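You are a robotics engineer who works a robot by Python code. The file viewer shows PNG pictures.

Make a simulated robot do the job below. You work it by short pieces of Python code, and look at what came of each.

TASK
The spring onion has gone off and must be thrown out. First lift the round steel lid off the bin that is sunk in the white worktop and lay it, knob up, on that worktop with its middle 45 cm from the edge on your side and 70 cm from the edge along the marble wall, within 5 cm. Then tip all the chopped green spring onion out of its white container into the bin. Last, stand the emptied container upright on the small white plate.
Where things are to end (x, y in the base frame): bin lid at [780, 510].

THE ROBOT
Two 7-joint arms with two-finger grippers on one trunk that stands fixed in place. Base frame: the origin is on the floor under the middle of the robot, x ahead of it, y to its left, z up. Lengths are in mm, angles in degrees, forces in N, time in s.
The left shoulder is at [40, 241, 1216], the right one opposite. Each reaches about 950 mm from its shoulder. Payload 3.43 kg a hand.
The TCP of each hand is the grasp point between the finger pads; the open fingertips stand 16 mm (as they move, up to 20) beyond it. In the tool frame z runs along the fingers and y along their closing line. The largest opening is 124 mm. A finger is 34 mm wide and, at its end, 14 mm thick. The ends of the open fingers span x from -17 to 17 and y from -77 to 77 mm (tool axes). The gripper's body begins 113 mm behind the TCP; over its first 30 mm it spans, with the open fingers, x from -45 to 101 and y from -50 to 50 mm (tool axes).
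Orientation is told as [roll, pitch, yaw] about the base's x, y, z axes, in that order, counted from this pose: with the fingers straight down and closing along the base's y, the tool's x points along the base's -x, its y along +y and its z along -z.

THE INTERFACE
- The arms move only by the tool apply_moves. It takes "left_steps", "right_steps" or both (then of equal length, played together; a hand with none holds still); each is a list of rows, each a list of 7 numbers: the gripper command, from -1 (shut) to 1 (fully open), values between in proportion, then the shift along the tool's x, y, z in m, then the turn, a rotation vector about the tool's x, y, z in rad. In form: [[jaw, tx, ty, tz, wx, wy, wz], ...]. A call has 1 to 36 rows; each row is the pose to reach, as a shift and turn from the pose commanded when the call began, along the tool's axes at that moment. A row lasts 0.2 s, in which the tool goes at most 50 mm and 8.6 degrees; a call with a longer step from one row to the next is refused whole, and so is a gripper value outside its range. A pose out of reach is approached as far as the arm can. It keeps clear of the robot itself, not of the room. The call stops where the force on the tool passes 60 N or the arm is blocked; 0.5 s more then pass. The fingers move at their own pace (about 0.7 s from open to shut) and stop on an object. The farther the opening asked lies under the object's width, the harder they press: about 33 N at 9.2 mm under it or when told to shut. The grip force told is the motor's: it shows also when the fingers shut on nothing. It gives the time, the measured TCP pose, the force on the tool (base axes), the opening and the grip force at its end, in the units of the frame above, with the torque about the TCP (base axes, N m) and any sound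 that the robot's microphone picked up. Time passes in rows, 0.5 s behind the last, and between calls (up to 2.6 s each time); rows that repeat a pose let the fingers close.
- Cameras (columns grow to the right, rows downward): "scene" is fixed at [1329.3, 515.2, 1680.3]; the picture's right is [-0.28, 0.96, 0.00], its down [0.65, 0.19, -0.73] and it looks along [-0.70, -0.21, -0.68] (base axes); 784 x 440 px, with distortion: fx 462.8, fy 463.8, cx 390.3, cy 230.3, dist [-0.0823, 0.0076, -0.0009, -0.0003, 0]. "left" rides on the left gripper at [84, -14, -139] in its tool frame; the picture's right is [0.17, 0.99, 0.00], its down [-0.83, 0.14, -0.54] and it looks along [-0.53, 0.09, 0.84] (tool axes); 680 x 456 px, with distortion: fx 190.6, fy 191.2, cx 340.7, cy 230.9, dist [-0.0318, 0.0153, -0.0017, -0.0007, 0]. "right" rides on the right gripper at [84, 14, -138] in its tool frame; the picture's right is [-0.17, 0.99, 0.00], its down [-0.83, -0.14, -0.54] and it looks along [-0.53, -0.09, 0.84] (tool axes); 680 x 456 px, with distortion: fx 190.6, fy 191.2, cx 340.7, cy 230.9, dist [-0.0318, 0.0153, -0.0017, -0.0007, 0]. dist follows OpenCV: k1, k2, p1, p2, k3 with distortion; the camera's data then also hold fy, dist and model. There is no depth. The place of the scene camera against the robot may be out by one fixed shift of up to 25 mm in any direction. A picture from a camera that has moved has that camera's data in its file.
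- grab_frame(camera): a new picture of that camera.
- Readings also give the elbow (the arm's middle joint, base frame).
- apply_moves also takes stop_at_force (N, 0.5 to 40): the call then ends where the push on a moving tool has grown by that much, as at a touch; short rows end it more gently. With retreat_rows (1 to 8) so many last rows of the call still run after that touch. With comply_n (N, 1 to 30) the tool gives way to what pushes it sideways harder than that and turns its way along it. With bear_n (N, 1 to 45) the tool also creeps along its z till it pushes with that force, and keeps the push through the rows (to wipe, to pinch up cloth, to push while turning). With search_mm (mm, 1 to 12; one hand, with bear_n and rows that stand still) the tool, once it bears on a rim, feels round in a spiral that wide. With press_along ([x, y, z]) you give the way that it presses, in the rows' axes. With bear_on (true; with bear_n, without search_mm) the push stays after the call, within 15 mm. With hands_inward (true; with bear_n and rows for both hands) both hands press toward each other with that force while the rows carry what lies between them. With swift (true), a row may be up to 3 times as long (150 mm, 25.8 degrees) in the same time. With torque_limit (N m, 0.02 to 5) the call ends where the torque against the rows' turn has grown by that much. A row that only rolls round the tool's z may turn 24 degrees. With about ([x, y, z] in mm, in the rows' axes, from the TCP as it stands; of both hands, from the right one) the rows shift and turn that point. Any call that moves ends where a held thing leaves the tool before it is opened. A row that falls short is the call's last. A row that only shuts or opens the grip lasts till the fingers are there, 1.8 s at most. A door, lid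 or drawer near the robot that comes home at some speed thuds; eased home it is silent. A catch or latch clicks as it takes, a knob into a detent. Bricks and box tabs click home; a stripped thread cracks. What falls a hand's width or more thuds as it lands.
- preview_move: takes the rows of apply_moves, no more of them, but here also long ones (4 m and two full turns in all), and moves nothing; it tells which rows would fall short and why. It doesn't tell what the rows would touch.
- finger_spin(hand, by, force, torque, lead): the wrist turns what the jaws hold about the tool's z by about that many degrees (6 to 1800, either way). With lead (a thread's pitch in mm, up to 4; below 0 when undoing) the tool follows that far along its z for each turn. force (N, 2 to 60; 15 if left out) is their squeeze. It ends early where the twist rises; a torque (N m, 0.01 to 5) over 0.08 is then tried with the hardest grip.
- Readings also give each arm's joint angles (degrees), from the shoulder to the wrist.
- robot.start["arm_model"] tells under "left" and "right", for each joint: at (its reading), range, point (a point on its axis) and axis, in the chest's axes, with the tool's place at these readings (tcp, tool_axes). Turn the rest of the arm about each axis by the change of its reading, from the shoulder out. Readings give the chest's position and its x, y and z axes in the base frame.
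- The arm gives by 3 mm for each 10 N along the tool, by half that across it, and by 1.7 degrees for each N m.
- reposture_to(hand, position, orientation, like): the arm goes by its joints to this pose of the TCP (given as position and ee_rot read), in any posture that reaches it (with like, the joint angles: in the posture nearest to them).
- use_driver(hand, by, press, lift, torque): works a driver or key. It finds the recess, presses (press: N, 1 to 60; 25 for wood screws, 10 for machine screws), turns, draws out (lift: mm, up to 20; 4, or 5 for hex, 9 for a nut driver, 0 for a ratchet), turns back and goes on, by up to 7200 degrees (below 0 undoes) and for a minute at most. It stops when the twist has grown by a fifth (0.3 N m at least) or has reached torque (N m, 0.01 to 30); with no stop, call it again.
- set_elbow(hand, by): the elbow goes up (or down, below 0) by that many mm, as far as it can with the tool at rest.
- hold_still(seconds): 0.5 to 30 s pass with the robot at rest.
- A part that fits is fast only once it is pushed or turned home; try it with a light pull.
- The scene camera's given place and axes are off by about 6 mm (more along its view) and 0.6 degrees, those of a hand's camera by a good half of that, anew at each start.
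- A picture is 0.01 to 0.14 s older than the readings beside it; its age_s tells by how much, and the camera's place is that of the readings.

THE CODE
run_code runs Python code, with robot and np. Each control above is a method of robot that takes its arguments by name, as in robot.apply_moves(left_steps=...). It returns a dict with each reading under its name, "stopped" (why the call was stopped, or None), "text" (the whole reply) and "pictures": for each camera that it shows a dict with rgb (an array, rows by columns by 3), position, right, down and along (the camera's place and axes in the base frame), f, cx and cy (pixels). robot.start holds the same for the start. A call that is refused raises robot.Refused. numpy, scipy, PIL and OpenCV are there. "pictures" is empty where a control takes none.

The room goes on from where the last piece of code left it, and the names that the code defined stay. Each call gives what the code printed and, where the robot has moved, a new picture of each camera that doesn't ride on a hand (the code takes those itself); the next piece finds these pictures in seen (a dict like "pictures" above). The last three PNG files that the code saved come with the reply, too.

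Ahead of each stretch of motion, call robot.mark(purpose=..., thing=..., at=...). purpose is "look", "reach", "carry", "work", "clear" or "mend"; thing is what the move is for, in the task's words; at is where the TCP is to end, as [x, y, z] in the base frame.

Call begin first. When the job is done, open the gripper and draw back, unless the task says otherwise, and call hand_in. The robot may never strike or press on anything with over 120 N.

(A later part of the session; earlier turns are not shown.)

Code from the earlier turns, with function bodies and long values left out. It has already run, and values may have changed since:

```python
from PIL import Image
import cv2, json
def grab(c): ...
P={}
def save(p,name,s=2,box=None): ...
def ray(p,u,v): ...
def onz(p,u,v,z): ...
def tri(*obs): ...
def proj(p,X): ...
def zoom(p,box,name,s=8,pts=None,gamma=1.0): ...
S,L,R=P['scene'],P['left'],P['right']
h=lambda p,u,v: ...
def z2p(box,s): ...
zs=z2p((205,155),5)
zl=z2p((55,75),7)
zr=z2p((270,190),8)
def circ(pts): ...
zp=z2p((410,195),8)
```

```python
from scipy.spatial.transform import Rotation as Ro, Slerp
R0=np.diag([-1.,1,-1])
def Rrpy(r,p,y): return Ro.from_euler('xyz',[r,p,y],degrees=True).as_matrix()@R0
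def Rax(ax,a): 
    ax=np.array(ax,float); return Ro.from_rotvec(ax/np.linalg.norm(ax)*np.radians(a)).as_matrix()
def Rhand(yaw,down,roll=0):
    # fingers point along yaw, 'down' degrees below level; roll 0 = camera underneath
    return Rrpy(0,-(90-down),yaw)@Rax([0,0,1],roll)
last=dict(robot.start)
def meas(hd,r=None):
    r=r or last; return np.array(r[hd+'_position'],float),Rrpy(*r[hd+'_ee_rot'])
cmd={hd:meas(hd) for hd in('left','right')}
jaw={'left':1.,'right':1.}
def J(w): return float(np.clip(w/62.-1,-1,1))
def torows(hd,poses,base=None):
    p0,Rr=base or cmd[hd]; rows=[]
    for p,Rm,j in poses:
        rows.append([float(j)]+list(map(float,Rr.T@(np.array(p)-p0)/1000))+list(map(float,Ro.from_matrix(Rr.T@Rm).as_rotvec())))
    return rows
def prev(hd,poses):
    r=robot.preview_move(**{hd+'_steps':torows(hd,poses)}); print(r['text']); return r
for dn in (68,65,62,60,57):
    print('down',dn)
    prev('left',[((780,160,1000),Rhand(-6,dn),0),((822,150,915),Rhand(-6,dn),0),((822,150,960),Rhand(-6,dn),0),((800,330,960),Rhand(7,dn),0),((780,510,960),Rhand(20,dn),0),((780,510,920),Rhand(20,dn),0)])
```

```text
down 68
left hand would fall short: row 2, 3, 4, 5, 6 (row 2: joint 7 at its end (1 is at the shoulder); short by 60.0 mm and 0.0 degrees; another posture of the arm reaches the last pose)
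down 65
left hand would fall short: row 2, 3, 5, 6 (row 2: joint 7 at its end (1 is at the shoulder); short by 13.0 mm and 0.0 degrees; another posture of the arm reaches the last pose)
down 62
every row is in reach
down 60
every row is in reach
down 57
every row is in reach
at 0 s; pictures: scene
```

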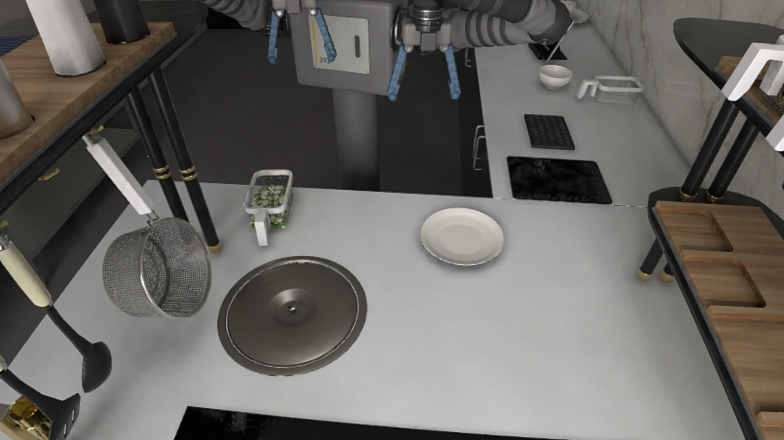

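```python
from scipy.interpolate import PchipInterpolator, CubicSpline
def path(hd,wps,vmax=42,wmax=7.0,start=None,n=None,ease=0.25):
    """smooth path through waypoints [(p,R,jaw)], eased at both ends"""
    p0,Rs=start or cmd[hd]
    W=[(np.array(p0,float),Rs,jaw[hd])]+[(np.array(p,float),Rm,j) for p,Rm,j in wps]
    d=[max(np.linalg.norm(b[0]-a[0])/vmax,np.degrees(Ro.from_matrix(a[1].T@b[1]).magnitude())/wmax,1e-3) for a,b in zip(W,W[1:])]
    s=np.r_[0,np.cumsum(d)]
    fp=PchipInterpolator(s,np.array([w[0] for w in W])); fr=Slerp(s,Ro.from_matrix(np.array([w[1] for w in W])))
    ss=np.linspace(0,s[-1],400); pp=fp(ss); rr=fr(ss)
    c=np.r_[0,np.cumsum(np.maximum(np.linalg.norm(np.diff(pp,axis=0),axis=1)/vmax,np.degrees((rr[:-1].inv()*rr[1:]).magnitude())/wmax))+1e-9*np.arange(1,400)]
    n=n or max(2,int(np.ceil(c[-1]/(1-ease))))
    tt=np.linspace(0,1,1001); v=np.minimum(1,np.minimum(tt,1-tt)/ease); u=np.r_[0,np.cumsum((v[1:]+v[:-1])/2)]; u/=u[-1]
    out=[]
    for k in range(1,n+1):
        sk=min(s[-1],np.interp(np.interp(k/n,tt,u)*c[-1],c,ss))
        out.append((fp(sk),fr(sk).as_matrix(),float(np.interp(sk,s,[w[2] for w in W]))))
    return out
def brief(r,hds):
    print('t',r['t'],'stopped',r['stopped'])
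    for hd in hds: print(hd,*[f"{k}={r.get(hd+'_'+k)}" for k in('position','ee_rot','force','wrist_torque','gripper_width','grip_force','joint angles','elbow')])
    ex=[l for l in r['text'].split('\n') if not l.startswith(('left_','right_','chest','t:'))]
    if ex: print(ex)
def go(left=None,right=None,**kw):
    global last
    a={}; pl={'left':left,'right':right}; hds=[k for k in pl if pl[k]]
    n=max(len(pl[k]) for k in hds)
    for hd in hds:
        ps=list(pl[hd])+[pl[hd][-1]]*(n-len(pl[hd])); a[hd+'_steps']=torows(hd,ps)
    r=robot.apply_moves(**a,**kw); last=r
    for hd in hds:
        jaw[hd]=pl[hd][-1][2]
        m=meas(hd,r); e=np.linalg.norm(m[0]-pl[hd][-1][0])
        cmd[hd]=m if (r['stopped'] or e>4) else (np.array(pl[hd][-1][0],float),pl[hd][-1][1])
        if e>2: print(hd,'off target by',round(e,1))
    brief(r,hds); return r
RL=Rhand(-6,59)
K=np.array([823,150,915.])
tgt=K+np.array([-45,5,75])
pl=path('left',[((600,225,1130),Rhand(5,72),J(70)),(tgt,RL,J(40))])
print(len(pl)); prev('left',pl)
```

```text
16
every row is in reach
at 0 s; pictures: scene
```

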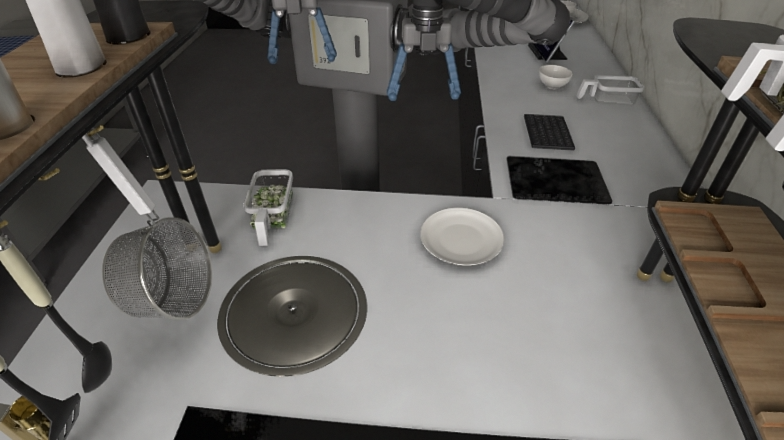

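```python
robot.mark(purpose='reach',thing='bin lid',at=[823,150,915])
go(left=pl)
L1=grab('left'); S1=grab('scene')
print({k:v for k,v in L1.items() if k!='rgb'})
save(L1,'l.png')
u,v=proj(L1,K)[0]; print(u,v)
zoom(L1,(int(u)-60,int(v)-60,int(u)+60,int(v)+60),'r.png',9)
```

```text
t 3.7 stopped None
left position=[777.8, 154.8, 989.0] ee_rot=[0.0, -30.6, -6.0] force=[0.5, 0.2, -0.3] wrist_torque=[0.02, -0.03, -0.01] gripper_width=40.1 grip_force=0.1 joint angles=[88.8, 24.7, -90.5, 66.6, -131.3, 76.0, -160.8] elbow=[386.6, 369.7, 1207.1]
["left joints allow a turn about the tool's z of: [20.0, -350.0]"]
{'position': array([ 634.1,  155.2, 1064.4]), 'right': array([-0.0378,  0.9958, -0.0832]), 'down': array([0.454 , 0.0913, 0.8862]), 'along': array([ 0.8902, -0.0042, -0.4556]), 'f': 190.6, 'cx': 340.7, 'cy': 230.9, 'fy': 191.2, 'dist': array([-0.0318,  0.0153, -0.0017, -0.0007,  0.    ]), 'model': 'radial', 'age_s': 0.035}
340.7845995996973 192.77942996790352
at 4 s; pictures: scene, l.png, r.png
```

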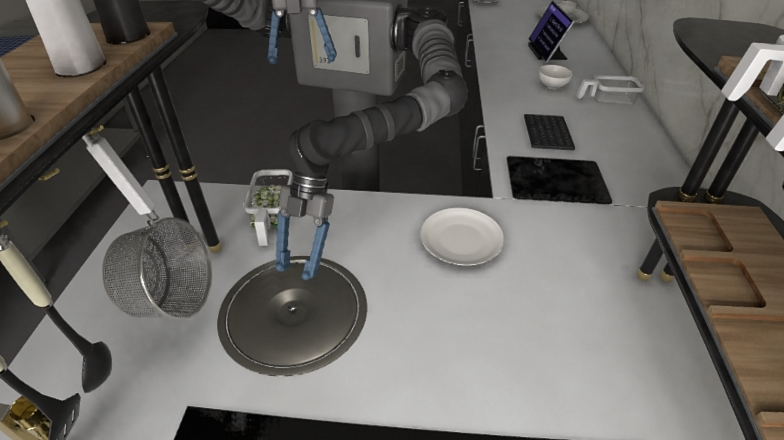

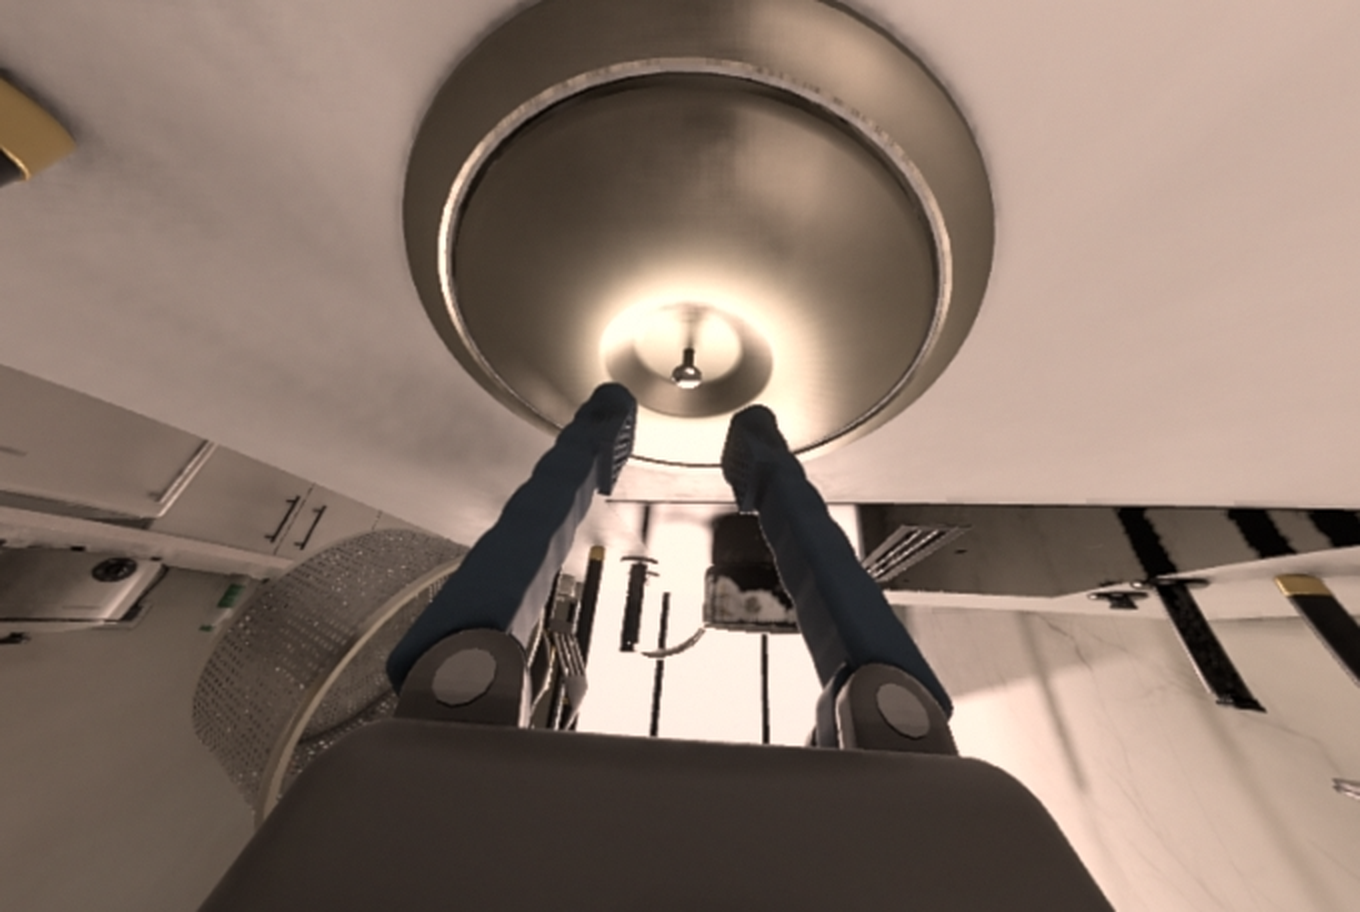

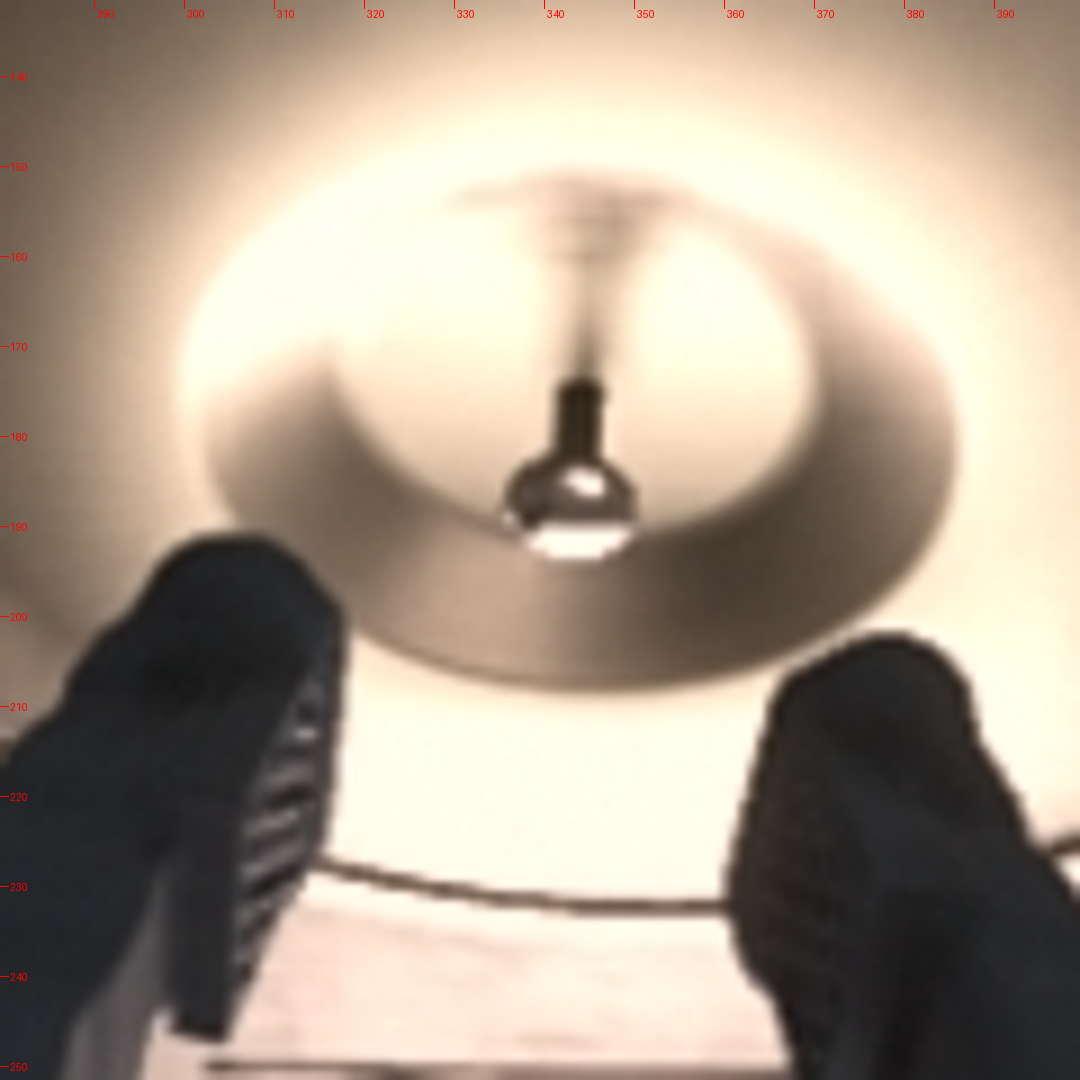

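```python
zk=z2p((280,132),9)
kn=zk(571,505); base=zk(580,388)
print('knob L1+S',tri((L1,*kn),(S,292,308.5)))
print('knob L1+R',tri((L1,*kn),(R,*zr(698,852))))
print('knob all',tri((L1,*kn),(S,292,308.5),(R,*zr(698,852))))
H=lambda u,v:(u/2-.25,v/2-.25)
for z in (900,903,906,909):
    print(z,'outer',circ([onz(L1,*H(*q),z) for q in [(402,210),(996,215),(538,2),(832,2),(450,360),(950,358),(440,90),(962,110)]]))
    print(z,'lid',circ([onz(L1,*H(*q),z) for q in [(454,255),(685,72),(938,270),(690,465),(500,140),(880,145),(500,385),(870,412)]]))
for z in (905,910,915,920):
    print(z,'dish',circ([onz(L1,*zk(*q),z) for q in [(203,430),(960,440),(590,693),(360,632),(850,620),(590,170)]]),'knob',onz(L1,*kn,z).round(1))
for z in (885,890,895,900):
    print(z,'floor',circ([onz(L1,*zk(*q),z) for q in [(330,350),(820,380),(500,535),(660,538),(400,470),(770,485)]]),'base',onz(L1,*base,z).round(1))
# check the hand camera with the fingertips
p,Rm=meas('left')
for y in(-20,20):
    print(y,[proj(L1,p+Rm@np.array([x,y,z]))[0].round(1) for x,z in[(0,0),(10,18),(-10,18),(17,18),(10,-18)]])
zoom(S1,(260,165,360,290),'s.png',8,gamma=0.7,pts=proj(S1,[p+Rm@np.array([x,y,z]) for x,y,z in[(0,0,0),(0,27,19),(0,-27,19),(0,0,-113)]]))
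```

```text
knob L1+S (array([821.7, 151.6, 907.9]), [0.5, 0.5])
knob L1+R (array([839.3, 151.7, 896.6]), [2.8, 2.8])
knob all (array([823.5, 150.3, 909.3]), [3.0, 1.6, 4.4])
900 outer (array([822.4, 150.4]), np.float64(157.3), array([-2. ,  1.5, -0.2,  0.5,  2.1, -2.4, -1.2,  1.6]))
900 lid (array([822.3, 151. ]), np.float64(137.1), array([-3.1,  0.7,  0.1,  0.4, -0. ,  1.5,  1.9, -1.5]))
903 outer (array([818.9, 150.5]), np.float64(154.4), array([-1.9,  1.5, -0.2,  0.5,  2.1, -2.4, -1.2,  1.6]))
903 lid (array([818.8, 151.1]), np.float64(134.6), array([-3.1,  0.6,  0.1,  0.4, -0. ,  1.5,  1.9, -1.5]))
906 outer (array([815.5, 150.6]), np.float64(151.5), array([-1.9,  1.5, -0.2,  0.5,  2.1, -2.3, -1.2,  1.5]))
906 lid (array([815.4, 151.2]), np.float64(132.1), array([-3. ,  0.6,  0.1,  0.4, -0. ,  1.5,  1.9, -1.5]))
909 outer (array([812. , 150.7]), np.float64(148.7), array([-1.9,  1.4, -0.2,  0.5,  2. , -2.3, -1.2,  1.5]))
909 lid (array([812. , 151.2]), np.float64(129.6), array([-2.9,  0.6,  0.1,  0.4, -0. ,  1.4,  1.8, -1.5]))
905 dish (array([819.5, 152.1]), np.float64(51.7), array([-0.4,  0.6,  0.6,  0.2, -1.1,  0.1])) knob [824.9 152.  905. ]
910 dish (array([813.7, 152.2]), np.float64(50.1), array([-0.4,  0.6,  0.5,  0.2, -1. ,  0.1])) knob [818.9 152.1 910. ]
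915 dish (array([807.9, 152.3]), np.float64(48.5), array([-0.4,  0.6,  0.5,  0.2, -1. ,  0.1])) knob [813.  152.2 915. ]
920 dish (array([802.1, 152.4]), np.float64(46.9), array([-0.3,  0.5,  0.5,  0.2, -1. ,  0.1])) knob [807.  152.3 920. ]
885 floor (array([823.2, 151.1]), np.float64(35.3), array([ 0.6, -0. ,  1. , -0. , -1.4, -0.1])) base [822.9 151.7 885. ]
890 floor (array([817.9, 151.2]), np.float64(34.4), array([ 0.6, -0. ,  0.9, -0. , -1.4, -0.1])) base [817.6 151.8 890. ]
895 floor (array([812.7, 151.3]), np.float64(33.4), array([ 0.6, -0. ,  0.9, -0. , -1.3, -0.1])) base [812.3 151.9 895. ]
900 floor (array([807.4, 151.4]), np.float64(32.4), array([ 0.5, -0. ,  0.9, -0. , -1.3, -0.1])) base [807.1 152.  900. ]
-20 [array([317.8, 225.7]), array([321. , 205.8]), array([318.7, 224.8]), array([321.8, 198.6]), array([316.7, 226.8])]
20 [array([364.1, 232.2]), array([364.6, 212.4]), array([359.8, 230.7]), array([366.4, 205.4]), array([369.6, 234.2])]
at 4 s; pictures: s.png
```

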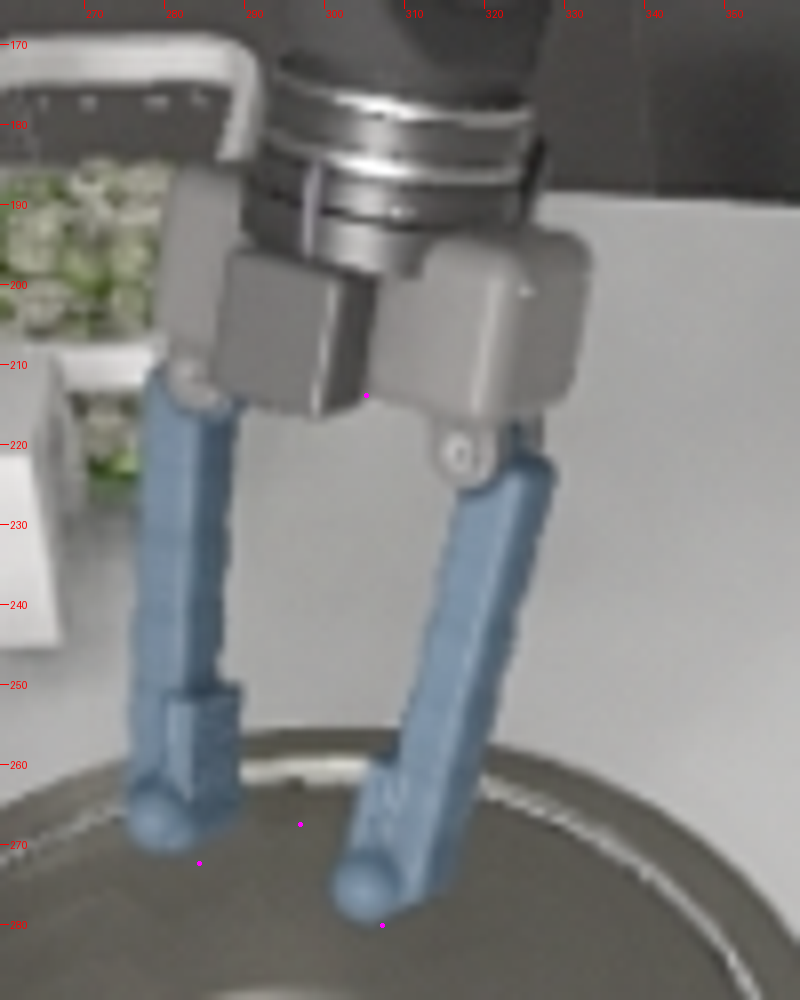

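```python
K=np.array([821,153.5,908.])
G=K-RL@np.array([4,0,5.])
print(G)
pl=path('left',[(G-RL[:,2]*24,RL,J(34))],vmax=22)
go(left=pl)
L2=grab('left'); S2=grab('scene')
u,v=proj(L2,K)[0]; print(u,v)
p,Rm=meas('left')
zoom(L2,(285,150,405,270),'r.png',9,pts=proj(L2,[K,p,p+Rm@np.array([4,0,29.])]))
zoom(S2,(255,240,335,335),'s.png',10,gamma=0.7,pts=proj(S2,[p,K]))
```

```text
[821.84880338 153.41078717 914.3459888 ]
left off target by 2.2
t 5.7 stopped None
left position=[810.5, 153.7, 933.2] ee_rot=[0.3, -30.8, -6.3] force=[-0.5, 0.0, -0.6] wrist_torque=[0.04, 0.02, 0.02] gripper_width=33.5 grip_force=0.0 joint angles=[83.6, 18.6, -89.8, 52.8, -129.3, 68.5, -165.1] elbow=[395.5, 327.4, 1178.8]
["left joints allow a turn about the tool's z of: [10.0, -350.0]"]
340.94912721608483 208.97025459512756
at 6 s; pictures: scene, r.png, s.png
```

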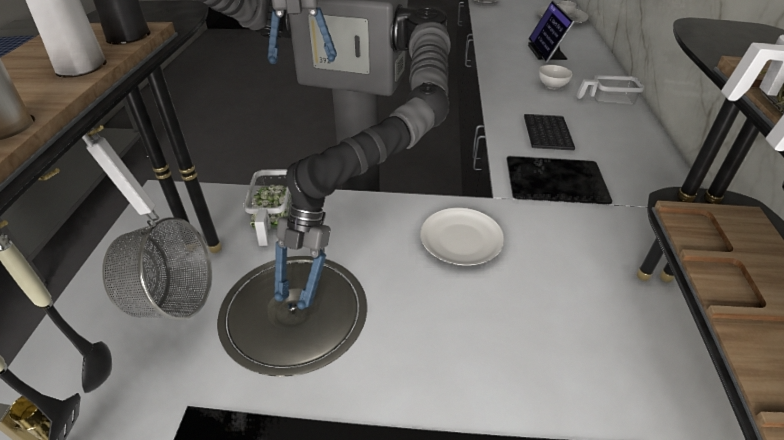

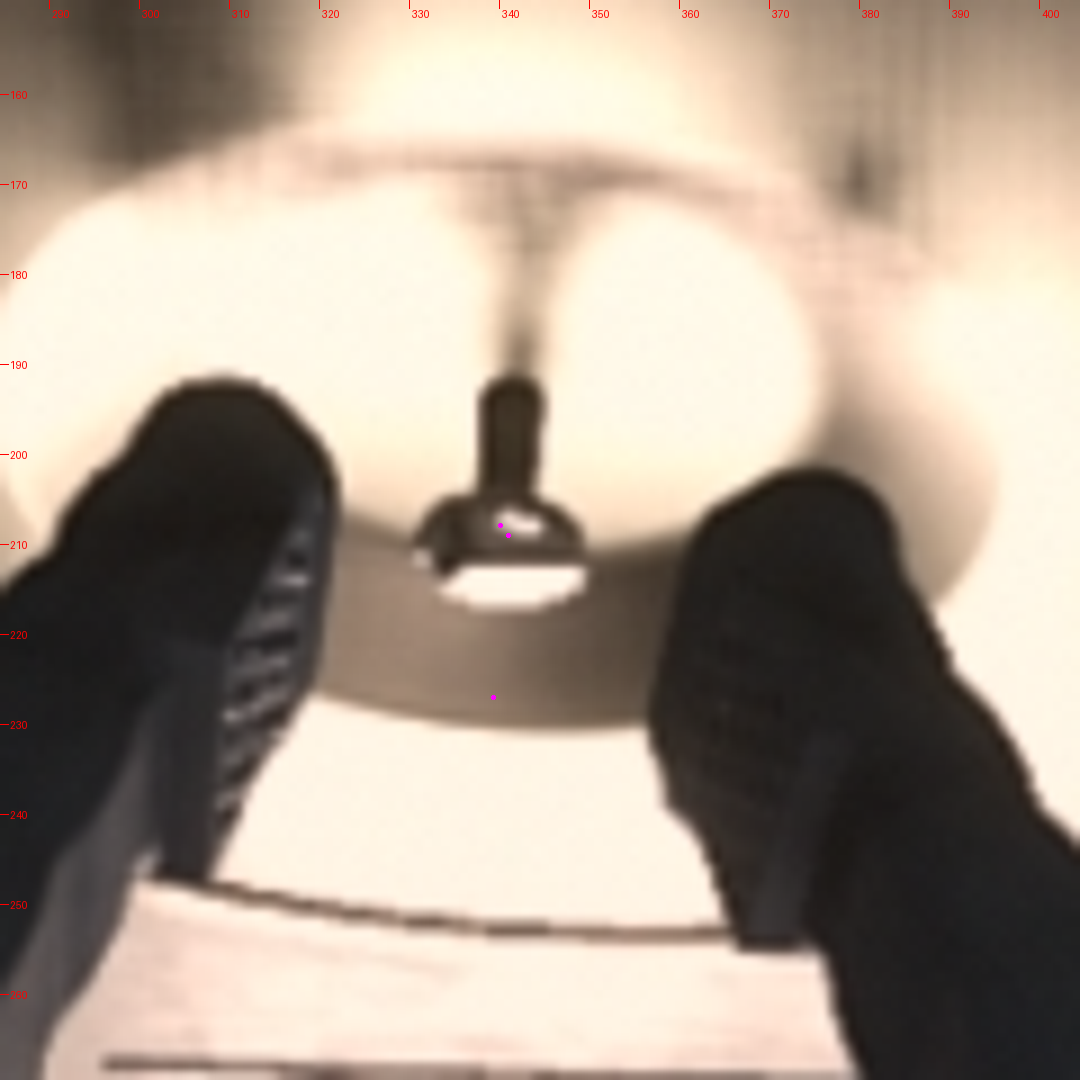

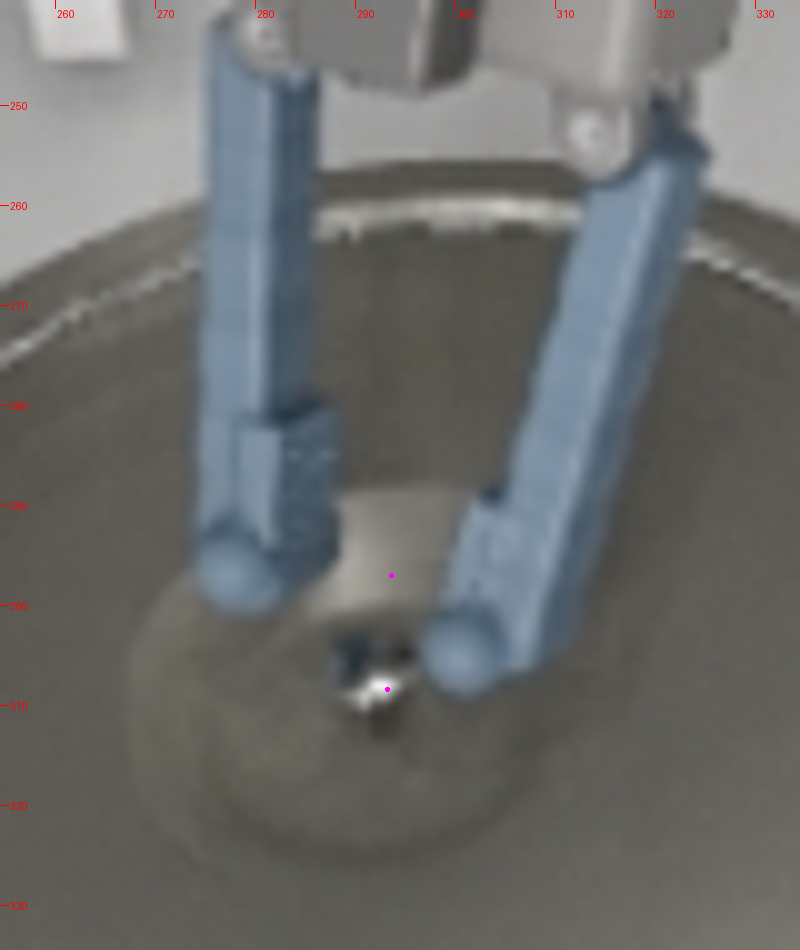

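```python
zk2=z2p((285,150),9)
kn2=zk2(501,552)
print(tri((L1,*kn),(L2,*kn2)), tri((L2,*kn2),(S,292,307.5)))
print('base',tri((L1,*base),(L2,*zk2(512,398))))
for x in(8,10,13,17):
  for z in (10,13):
    print(x,z,'S',proj(S2,p+Rm@np.array([-x,0,z]))[0].round(1),'L',proj(L2,p+Rm@np.array([x,0,z]))[0].round(1))
print('obs S (289.6,300.7)  L',np.mean([zk2(222,452),zk2(812,545)],0))
for z in (-113,-103,-100): print(z,proj(S2,[p+Rm@np.array([-20,y,z]) for y in(-35,35)]).round(1))
```

```text
(array([811.3, 152.7, 916.4]), [0.4, 0.4]) (array([821.1, 152.1, 910.5]), [0.9, 0.9])
base (array([803.5, 152.5, 903.4]), [0.4, 0.4])
8 10 S [291.  302.7] L [340.8 213.3]
8 13 S [290.8 304. ] L [340.8 211.7]
10 10 S [290.5 303. ] L [341.2 211.3]
10 13 S [290.3 304.3] L [341.2 209.7]
13 10 S [289.7 303.5] L [341.8 208.2]
13 13 S [289.5 304.8] L [341.8 206.7]
17 10 S [288.6 304.1] L [342.6 203.9]
17 13 S [288.4 305.4] L [342.6 202.5]
obs S (289.6,300.7)  L [341.94444444 204.88888889]
-113 [[281.2 242.5]
 [311.9 252.2]]
-103 [[280.5 247.2]
 [311.2 257. ]]
-100 [[280.3 248.6]
 [310.9 258.5]]
at 6 s; pictures: none, as the robot has not moved
```

```python
K=np.array([820,153,909.5]); G=K-RL@np.array([3,0,4.5]); print(G)
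pl=path('left',[(G,RL,J(34))],vmax=8)
go(left=pl,stop_at_force=4)
L3=grab('left'); S3=grab('scene')
p,Rm=meas('left')
zoom(L3,(285,160,405,280),'r.png',8,pts=proj(L3,[K,p]))
zoom(S3,(255,250,335,335),'s.png',10,gamma=0.7)
```

```text
[820.25244005 152.97346748 914.90236708]
t 7.2 stopped None
left position=[819.3, 152.9, 915.8] ee_rot=[0.3, -30.8, -6.3] force=[0.1, 0.8, 0.3] wrist_torque=[0.0, 0.01, -0.04] gripper_width=33.7 grip_force=0.1 joint angles=[81.8, 15.9, -89.4, 47.1, -128.2, 66.0, -167.1] elbow=[399.1, 311.0, 1164.8]
["left joints allow a turn about the tool's z of: [10.0, -350.0]"]
at 7 s; pictures: scene, r.png, s.png
```

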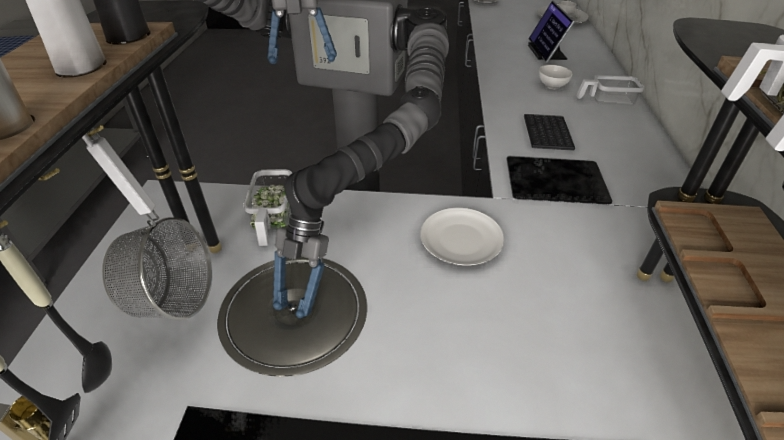

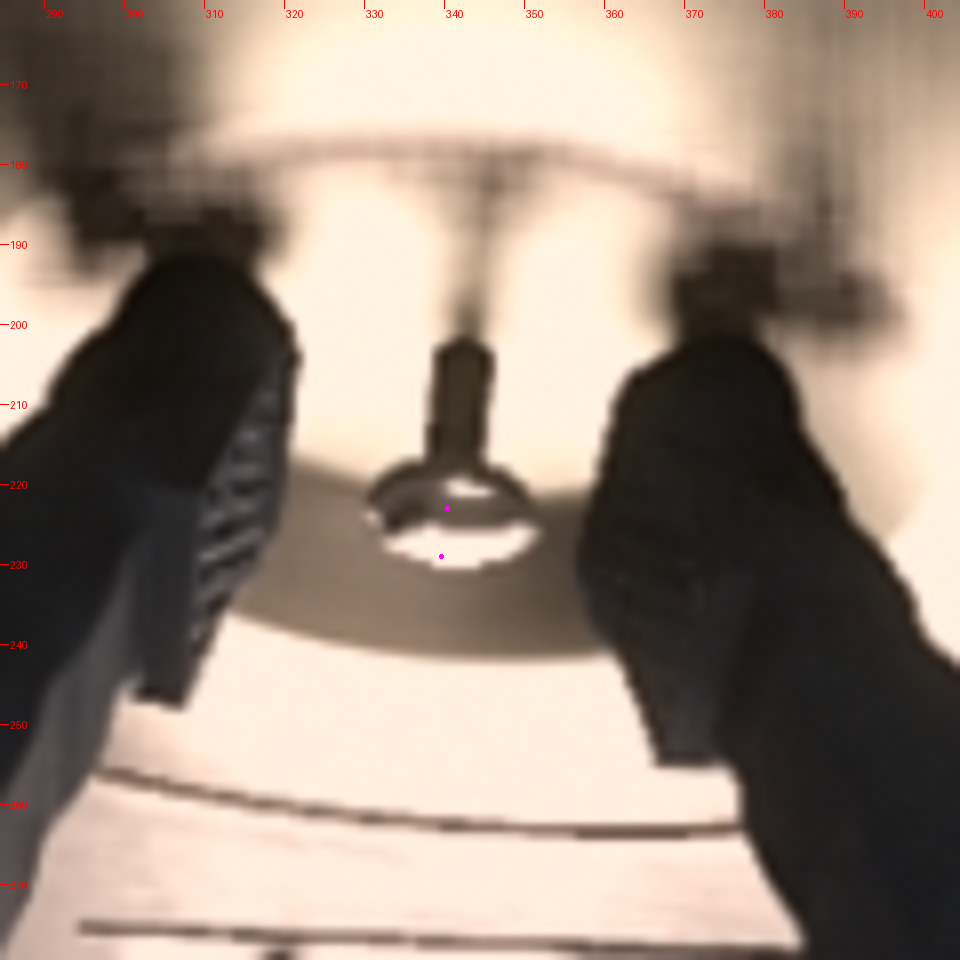

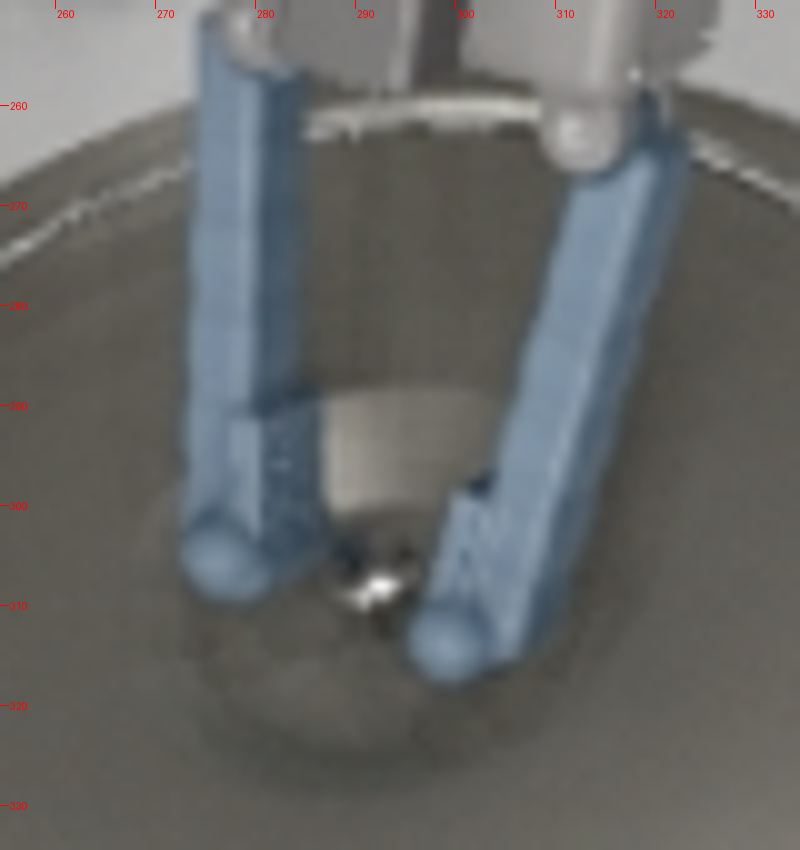

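```python
G=cmd['left'][0]
go(left=[(G,RL,-1)]*2)
L4=grab('left')
zoom(L4,(285,160,405,280),'r.png',8)
```

```text
t 8.1 stopped None
left position=[819.2, 153.0, 915.6] ee_rot=[0.3, -30.8, -6.3] force=[-0.3, 0.1, 0.0] wrist_torque=[0.01, 0.03, -0.01] gripper_width=18.2 grip_force=33.0 joint angles=[81.8, 15.9, -89.3, 47.1, -128.1, 66.0, -167.2] elbow=[397.2, 308.8, 1165.8]
["left joints allow a turn about the tool's z of: [10.0, -350.0]"]
at 8 s; pictures: scene, r.png
```

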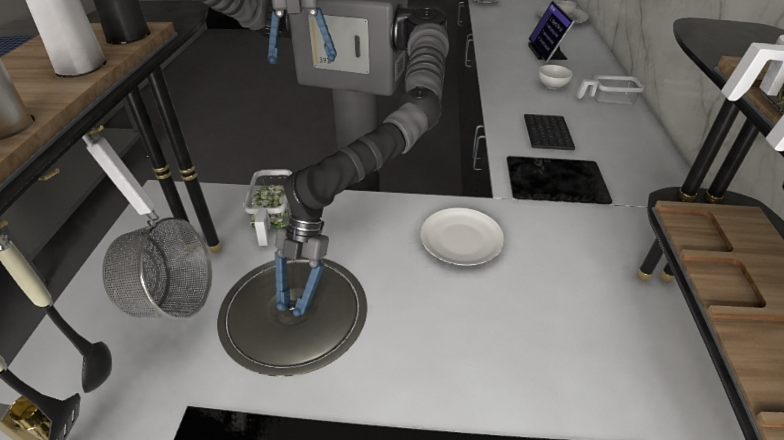

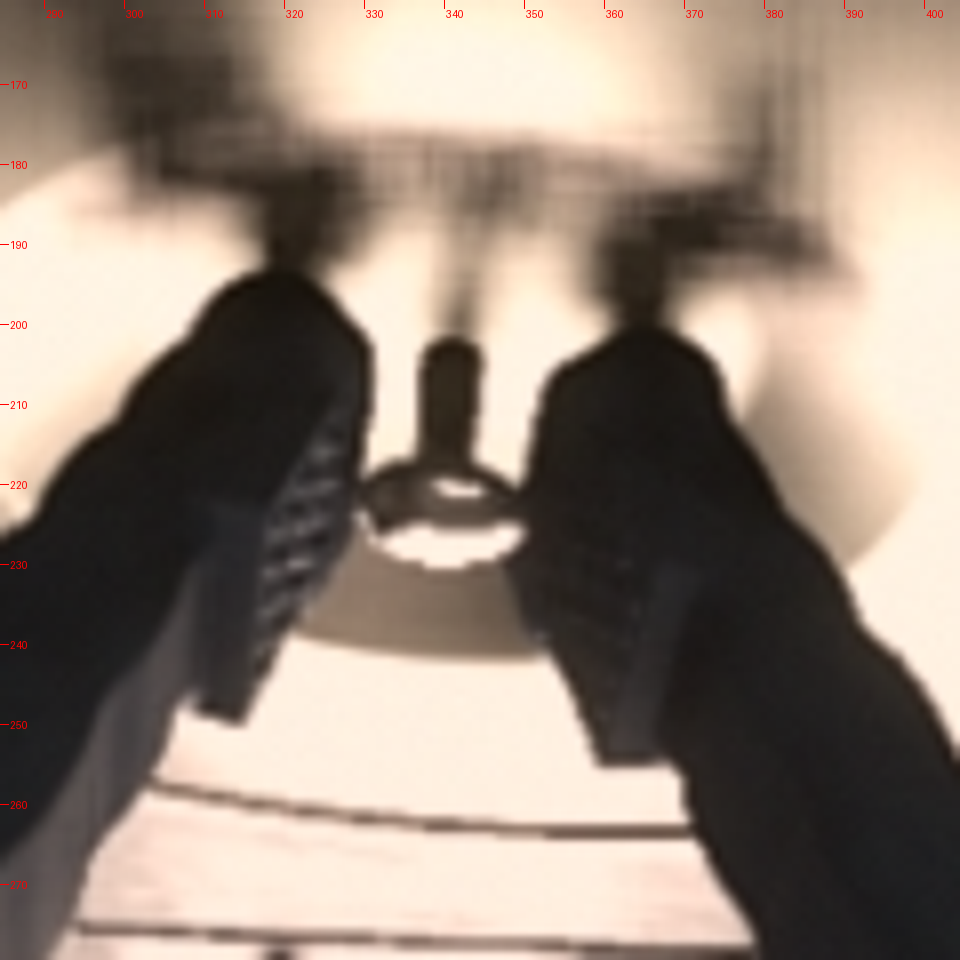

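```python
robot.mark(purpose='carry',thing='bin lid',at=[780,510,932])
pl=path('left',[(G+[0,0,58],RL,-1)],vmax=14)
go(left=pl)
L5=grab('left'); S5=grab('scene')
save(L5,'l.png'); zoom(S5,(195,200,395,400),'s.png',5)
```

```text
t 9.8 stopped None
left position=[820.4, 153.0, 971.6] ee_rot=[0.2, -30.7, -6.1] force=[0.3, 0.7, -3.1] wrist_torque=[0.02, 0.0, -0.02] gripper_width=18.2 grip_force=33.3 joint angles=[86.2, 17.1, -87.7, 49.7, -128.8, 72.3, -169.5] elbow=[399.5, 318.6, 1192.0]
["left joints allow a turn about the tool's z of: [0.0, -350.0]"]
at 10 s; pictures: scene, l.png, s.png
```

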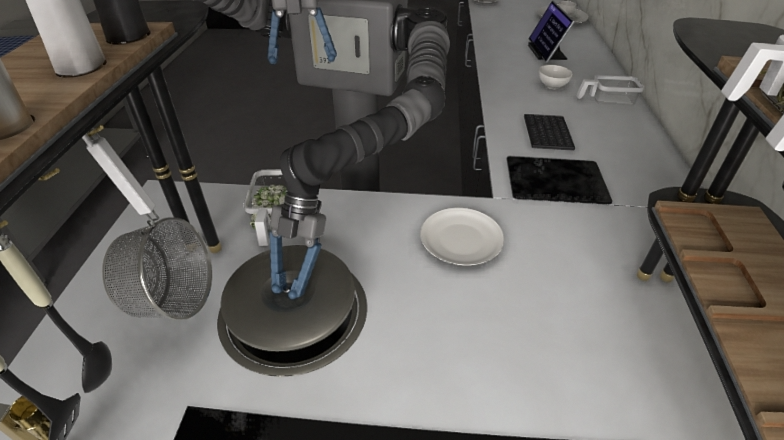

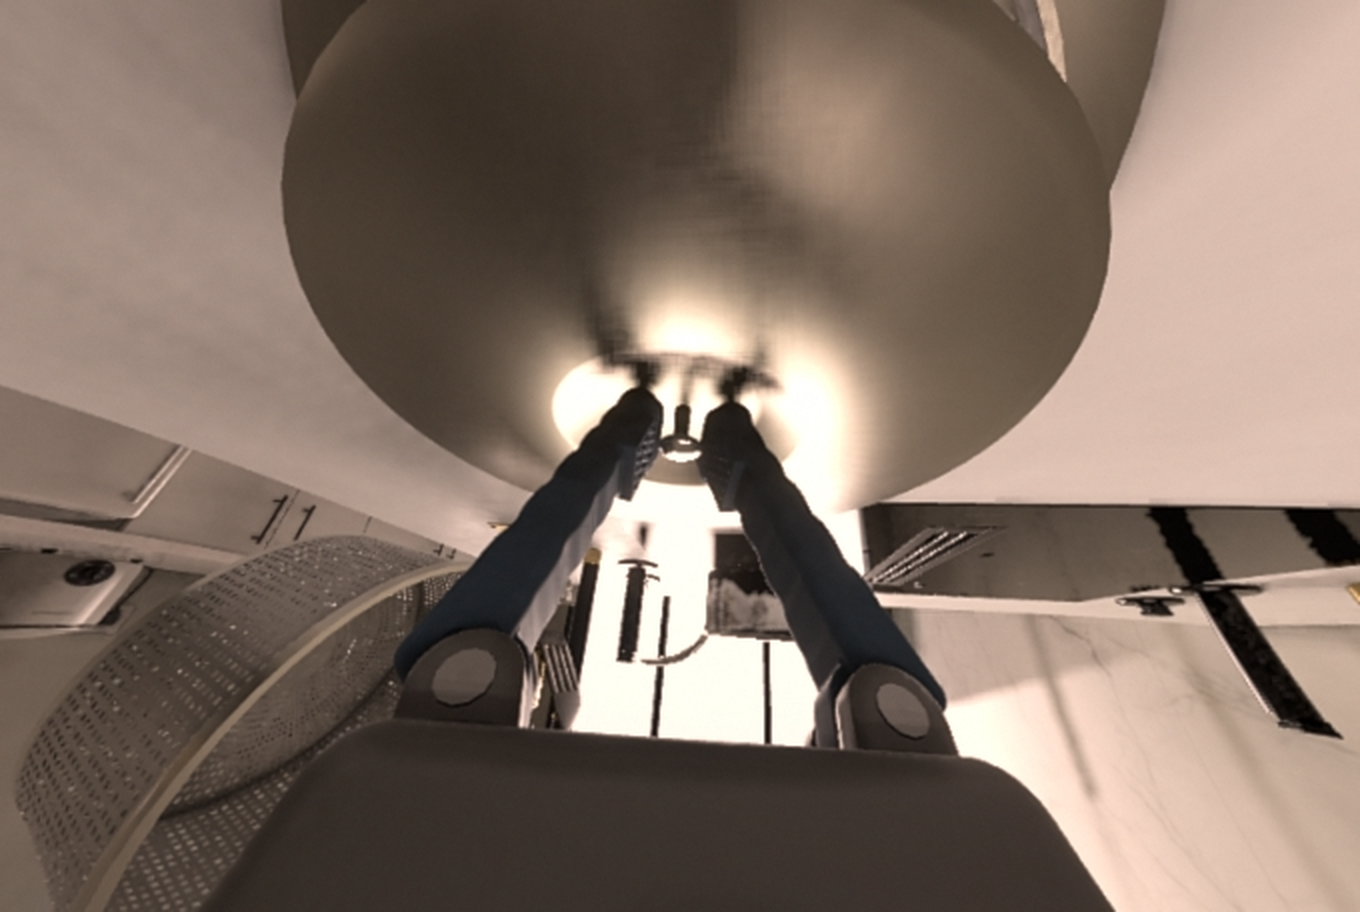

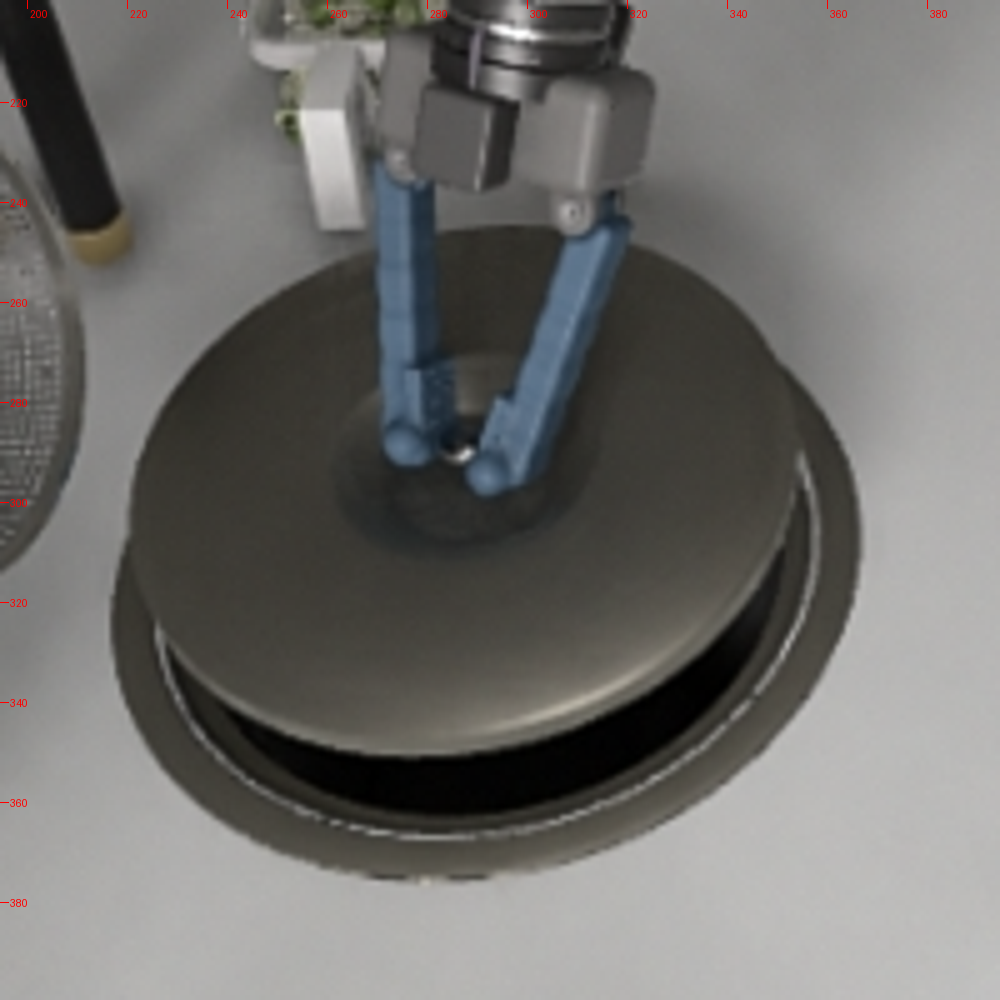

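```python
RL2=Rhand(16,59)
pl=path('left',[((812,300,978),Rhand(3,59),-1),((784,485,972),Rhand(15,59),-1),((780,510,948),RL2,-1)],vmax=32)
r=prev('left',pl+[((780,510,920),RL2,-1)])
if 'every row' in r['text']:
    go(left=pl)
    pl=path('left',[((780,510,922),RL2,-1)],vmax=4,ease=0.1)
    go(left=pl,stop_at_force=3.5)
L6=grab('left'); S6=grab('scene')
save(L6,'l.png'); zoom(S6,(390,190,590,390),'s.png',5)
```

```text
every row is in reach
left off target by 2.8
t 13.5 stopped None
left position=[780.0, 510.1, 945.2] ee_rot=[-0.2, -30.9, 16.2] force=[0.0, 0.1, -3.1] wrist_torque=[-0.04, 0.0, 0.01] gripper_width=18.2 grip_force=32.4 joint angles=[84.8, 43.5, -90.6, 47.9, -120.4, 65.5, -172.8] elbow=[324.6, 471.7, 1188.0]
["left joints allow a turn about the tool's z of: [0.0, -360.0]"]
left off target by 5.4
t 15.8 stopped stopped in row 8 (left hand): the force on the tool changed by as much as was asked; the commanded pose now lies on the row's line, as far along as the tool got
left position=[780.0, 510.7, 927.4] ee_rot=[-0.2, -30.8, 16.4] force=[0.1, 0.3, -0.4] wrist_torque=[0.0, 0.02, 0.06] gripper_width=18.4 grip_force=32.9 joint angles=[82.9, 42.7, -90.3, 46.6, -120.0, 63.4, -172.2] elbow=[326.1, 463.5, 1179.1]
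["left joints allow a turn about the tool's z of: [0.0, -360.0]", "stopped in row 8 (left hand): the force on the tool changed by as much as was asked; the commanded pose now lies on the row's line, as far along as the tool got"]
at 16 s; pictures: scene, l.png, s.png
```

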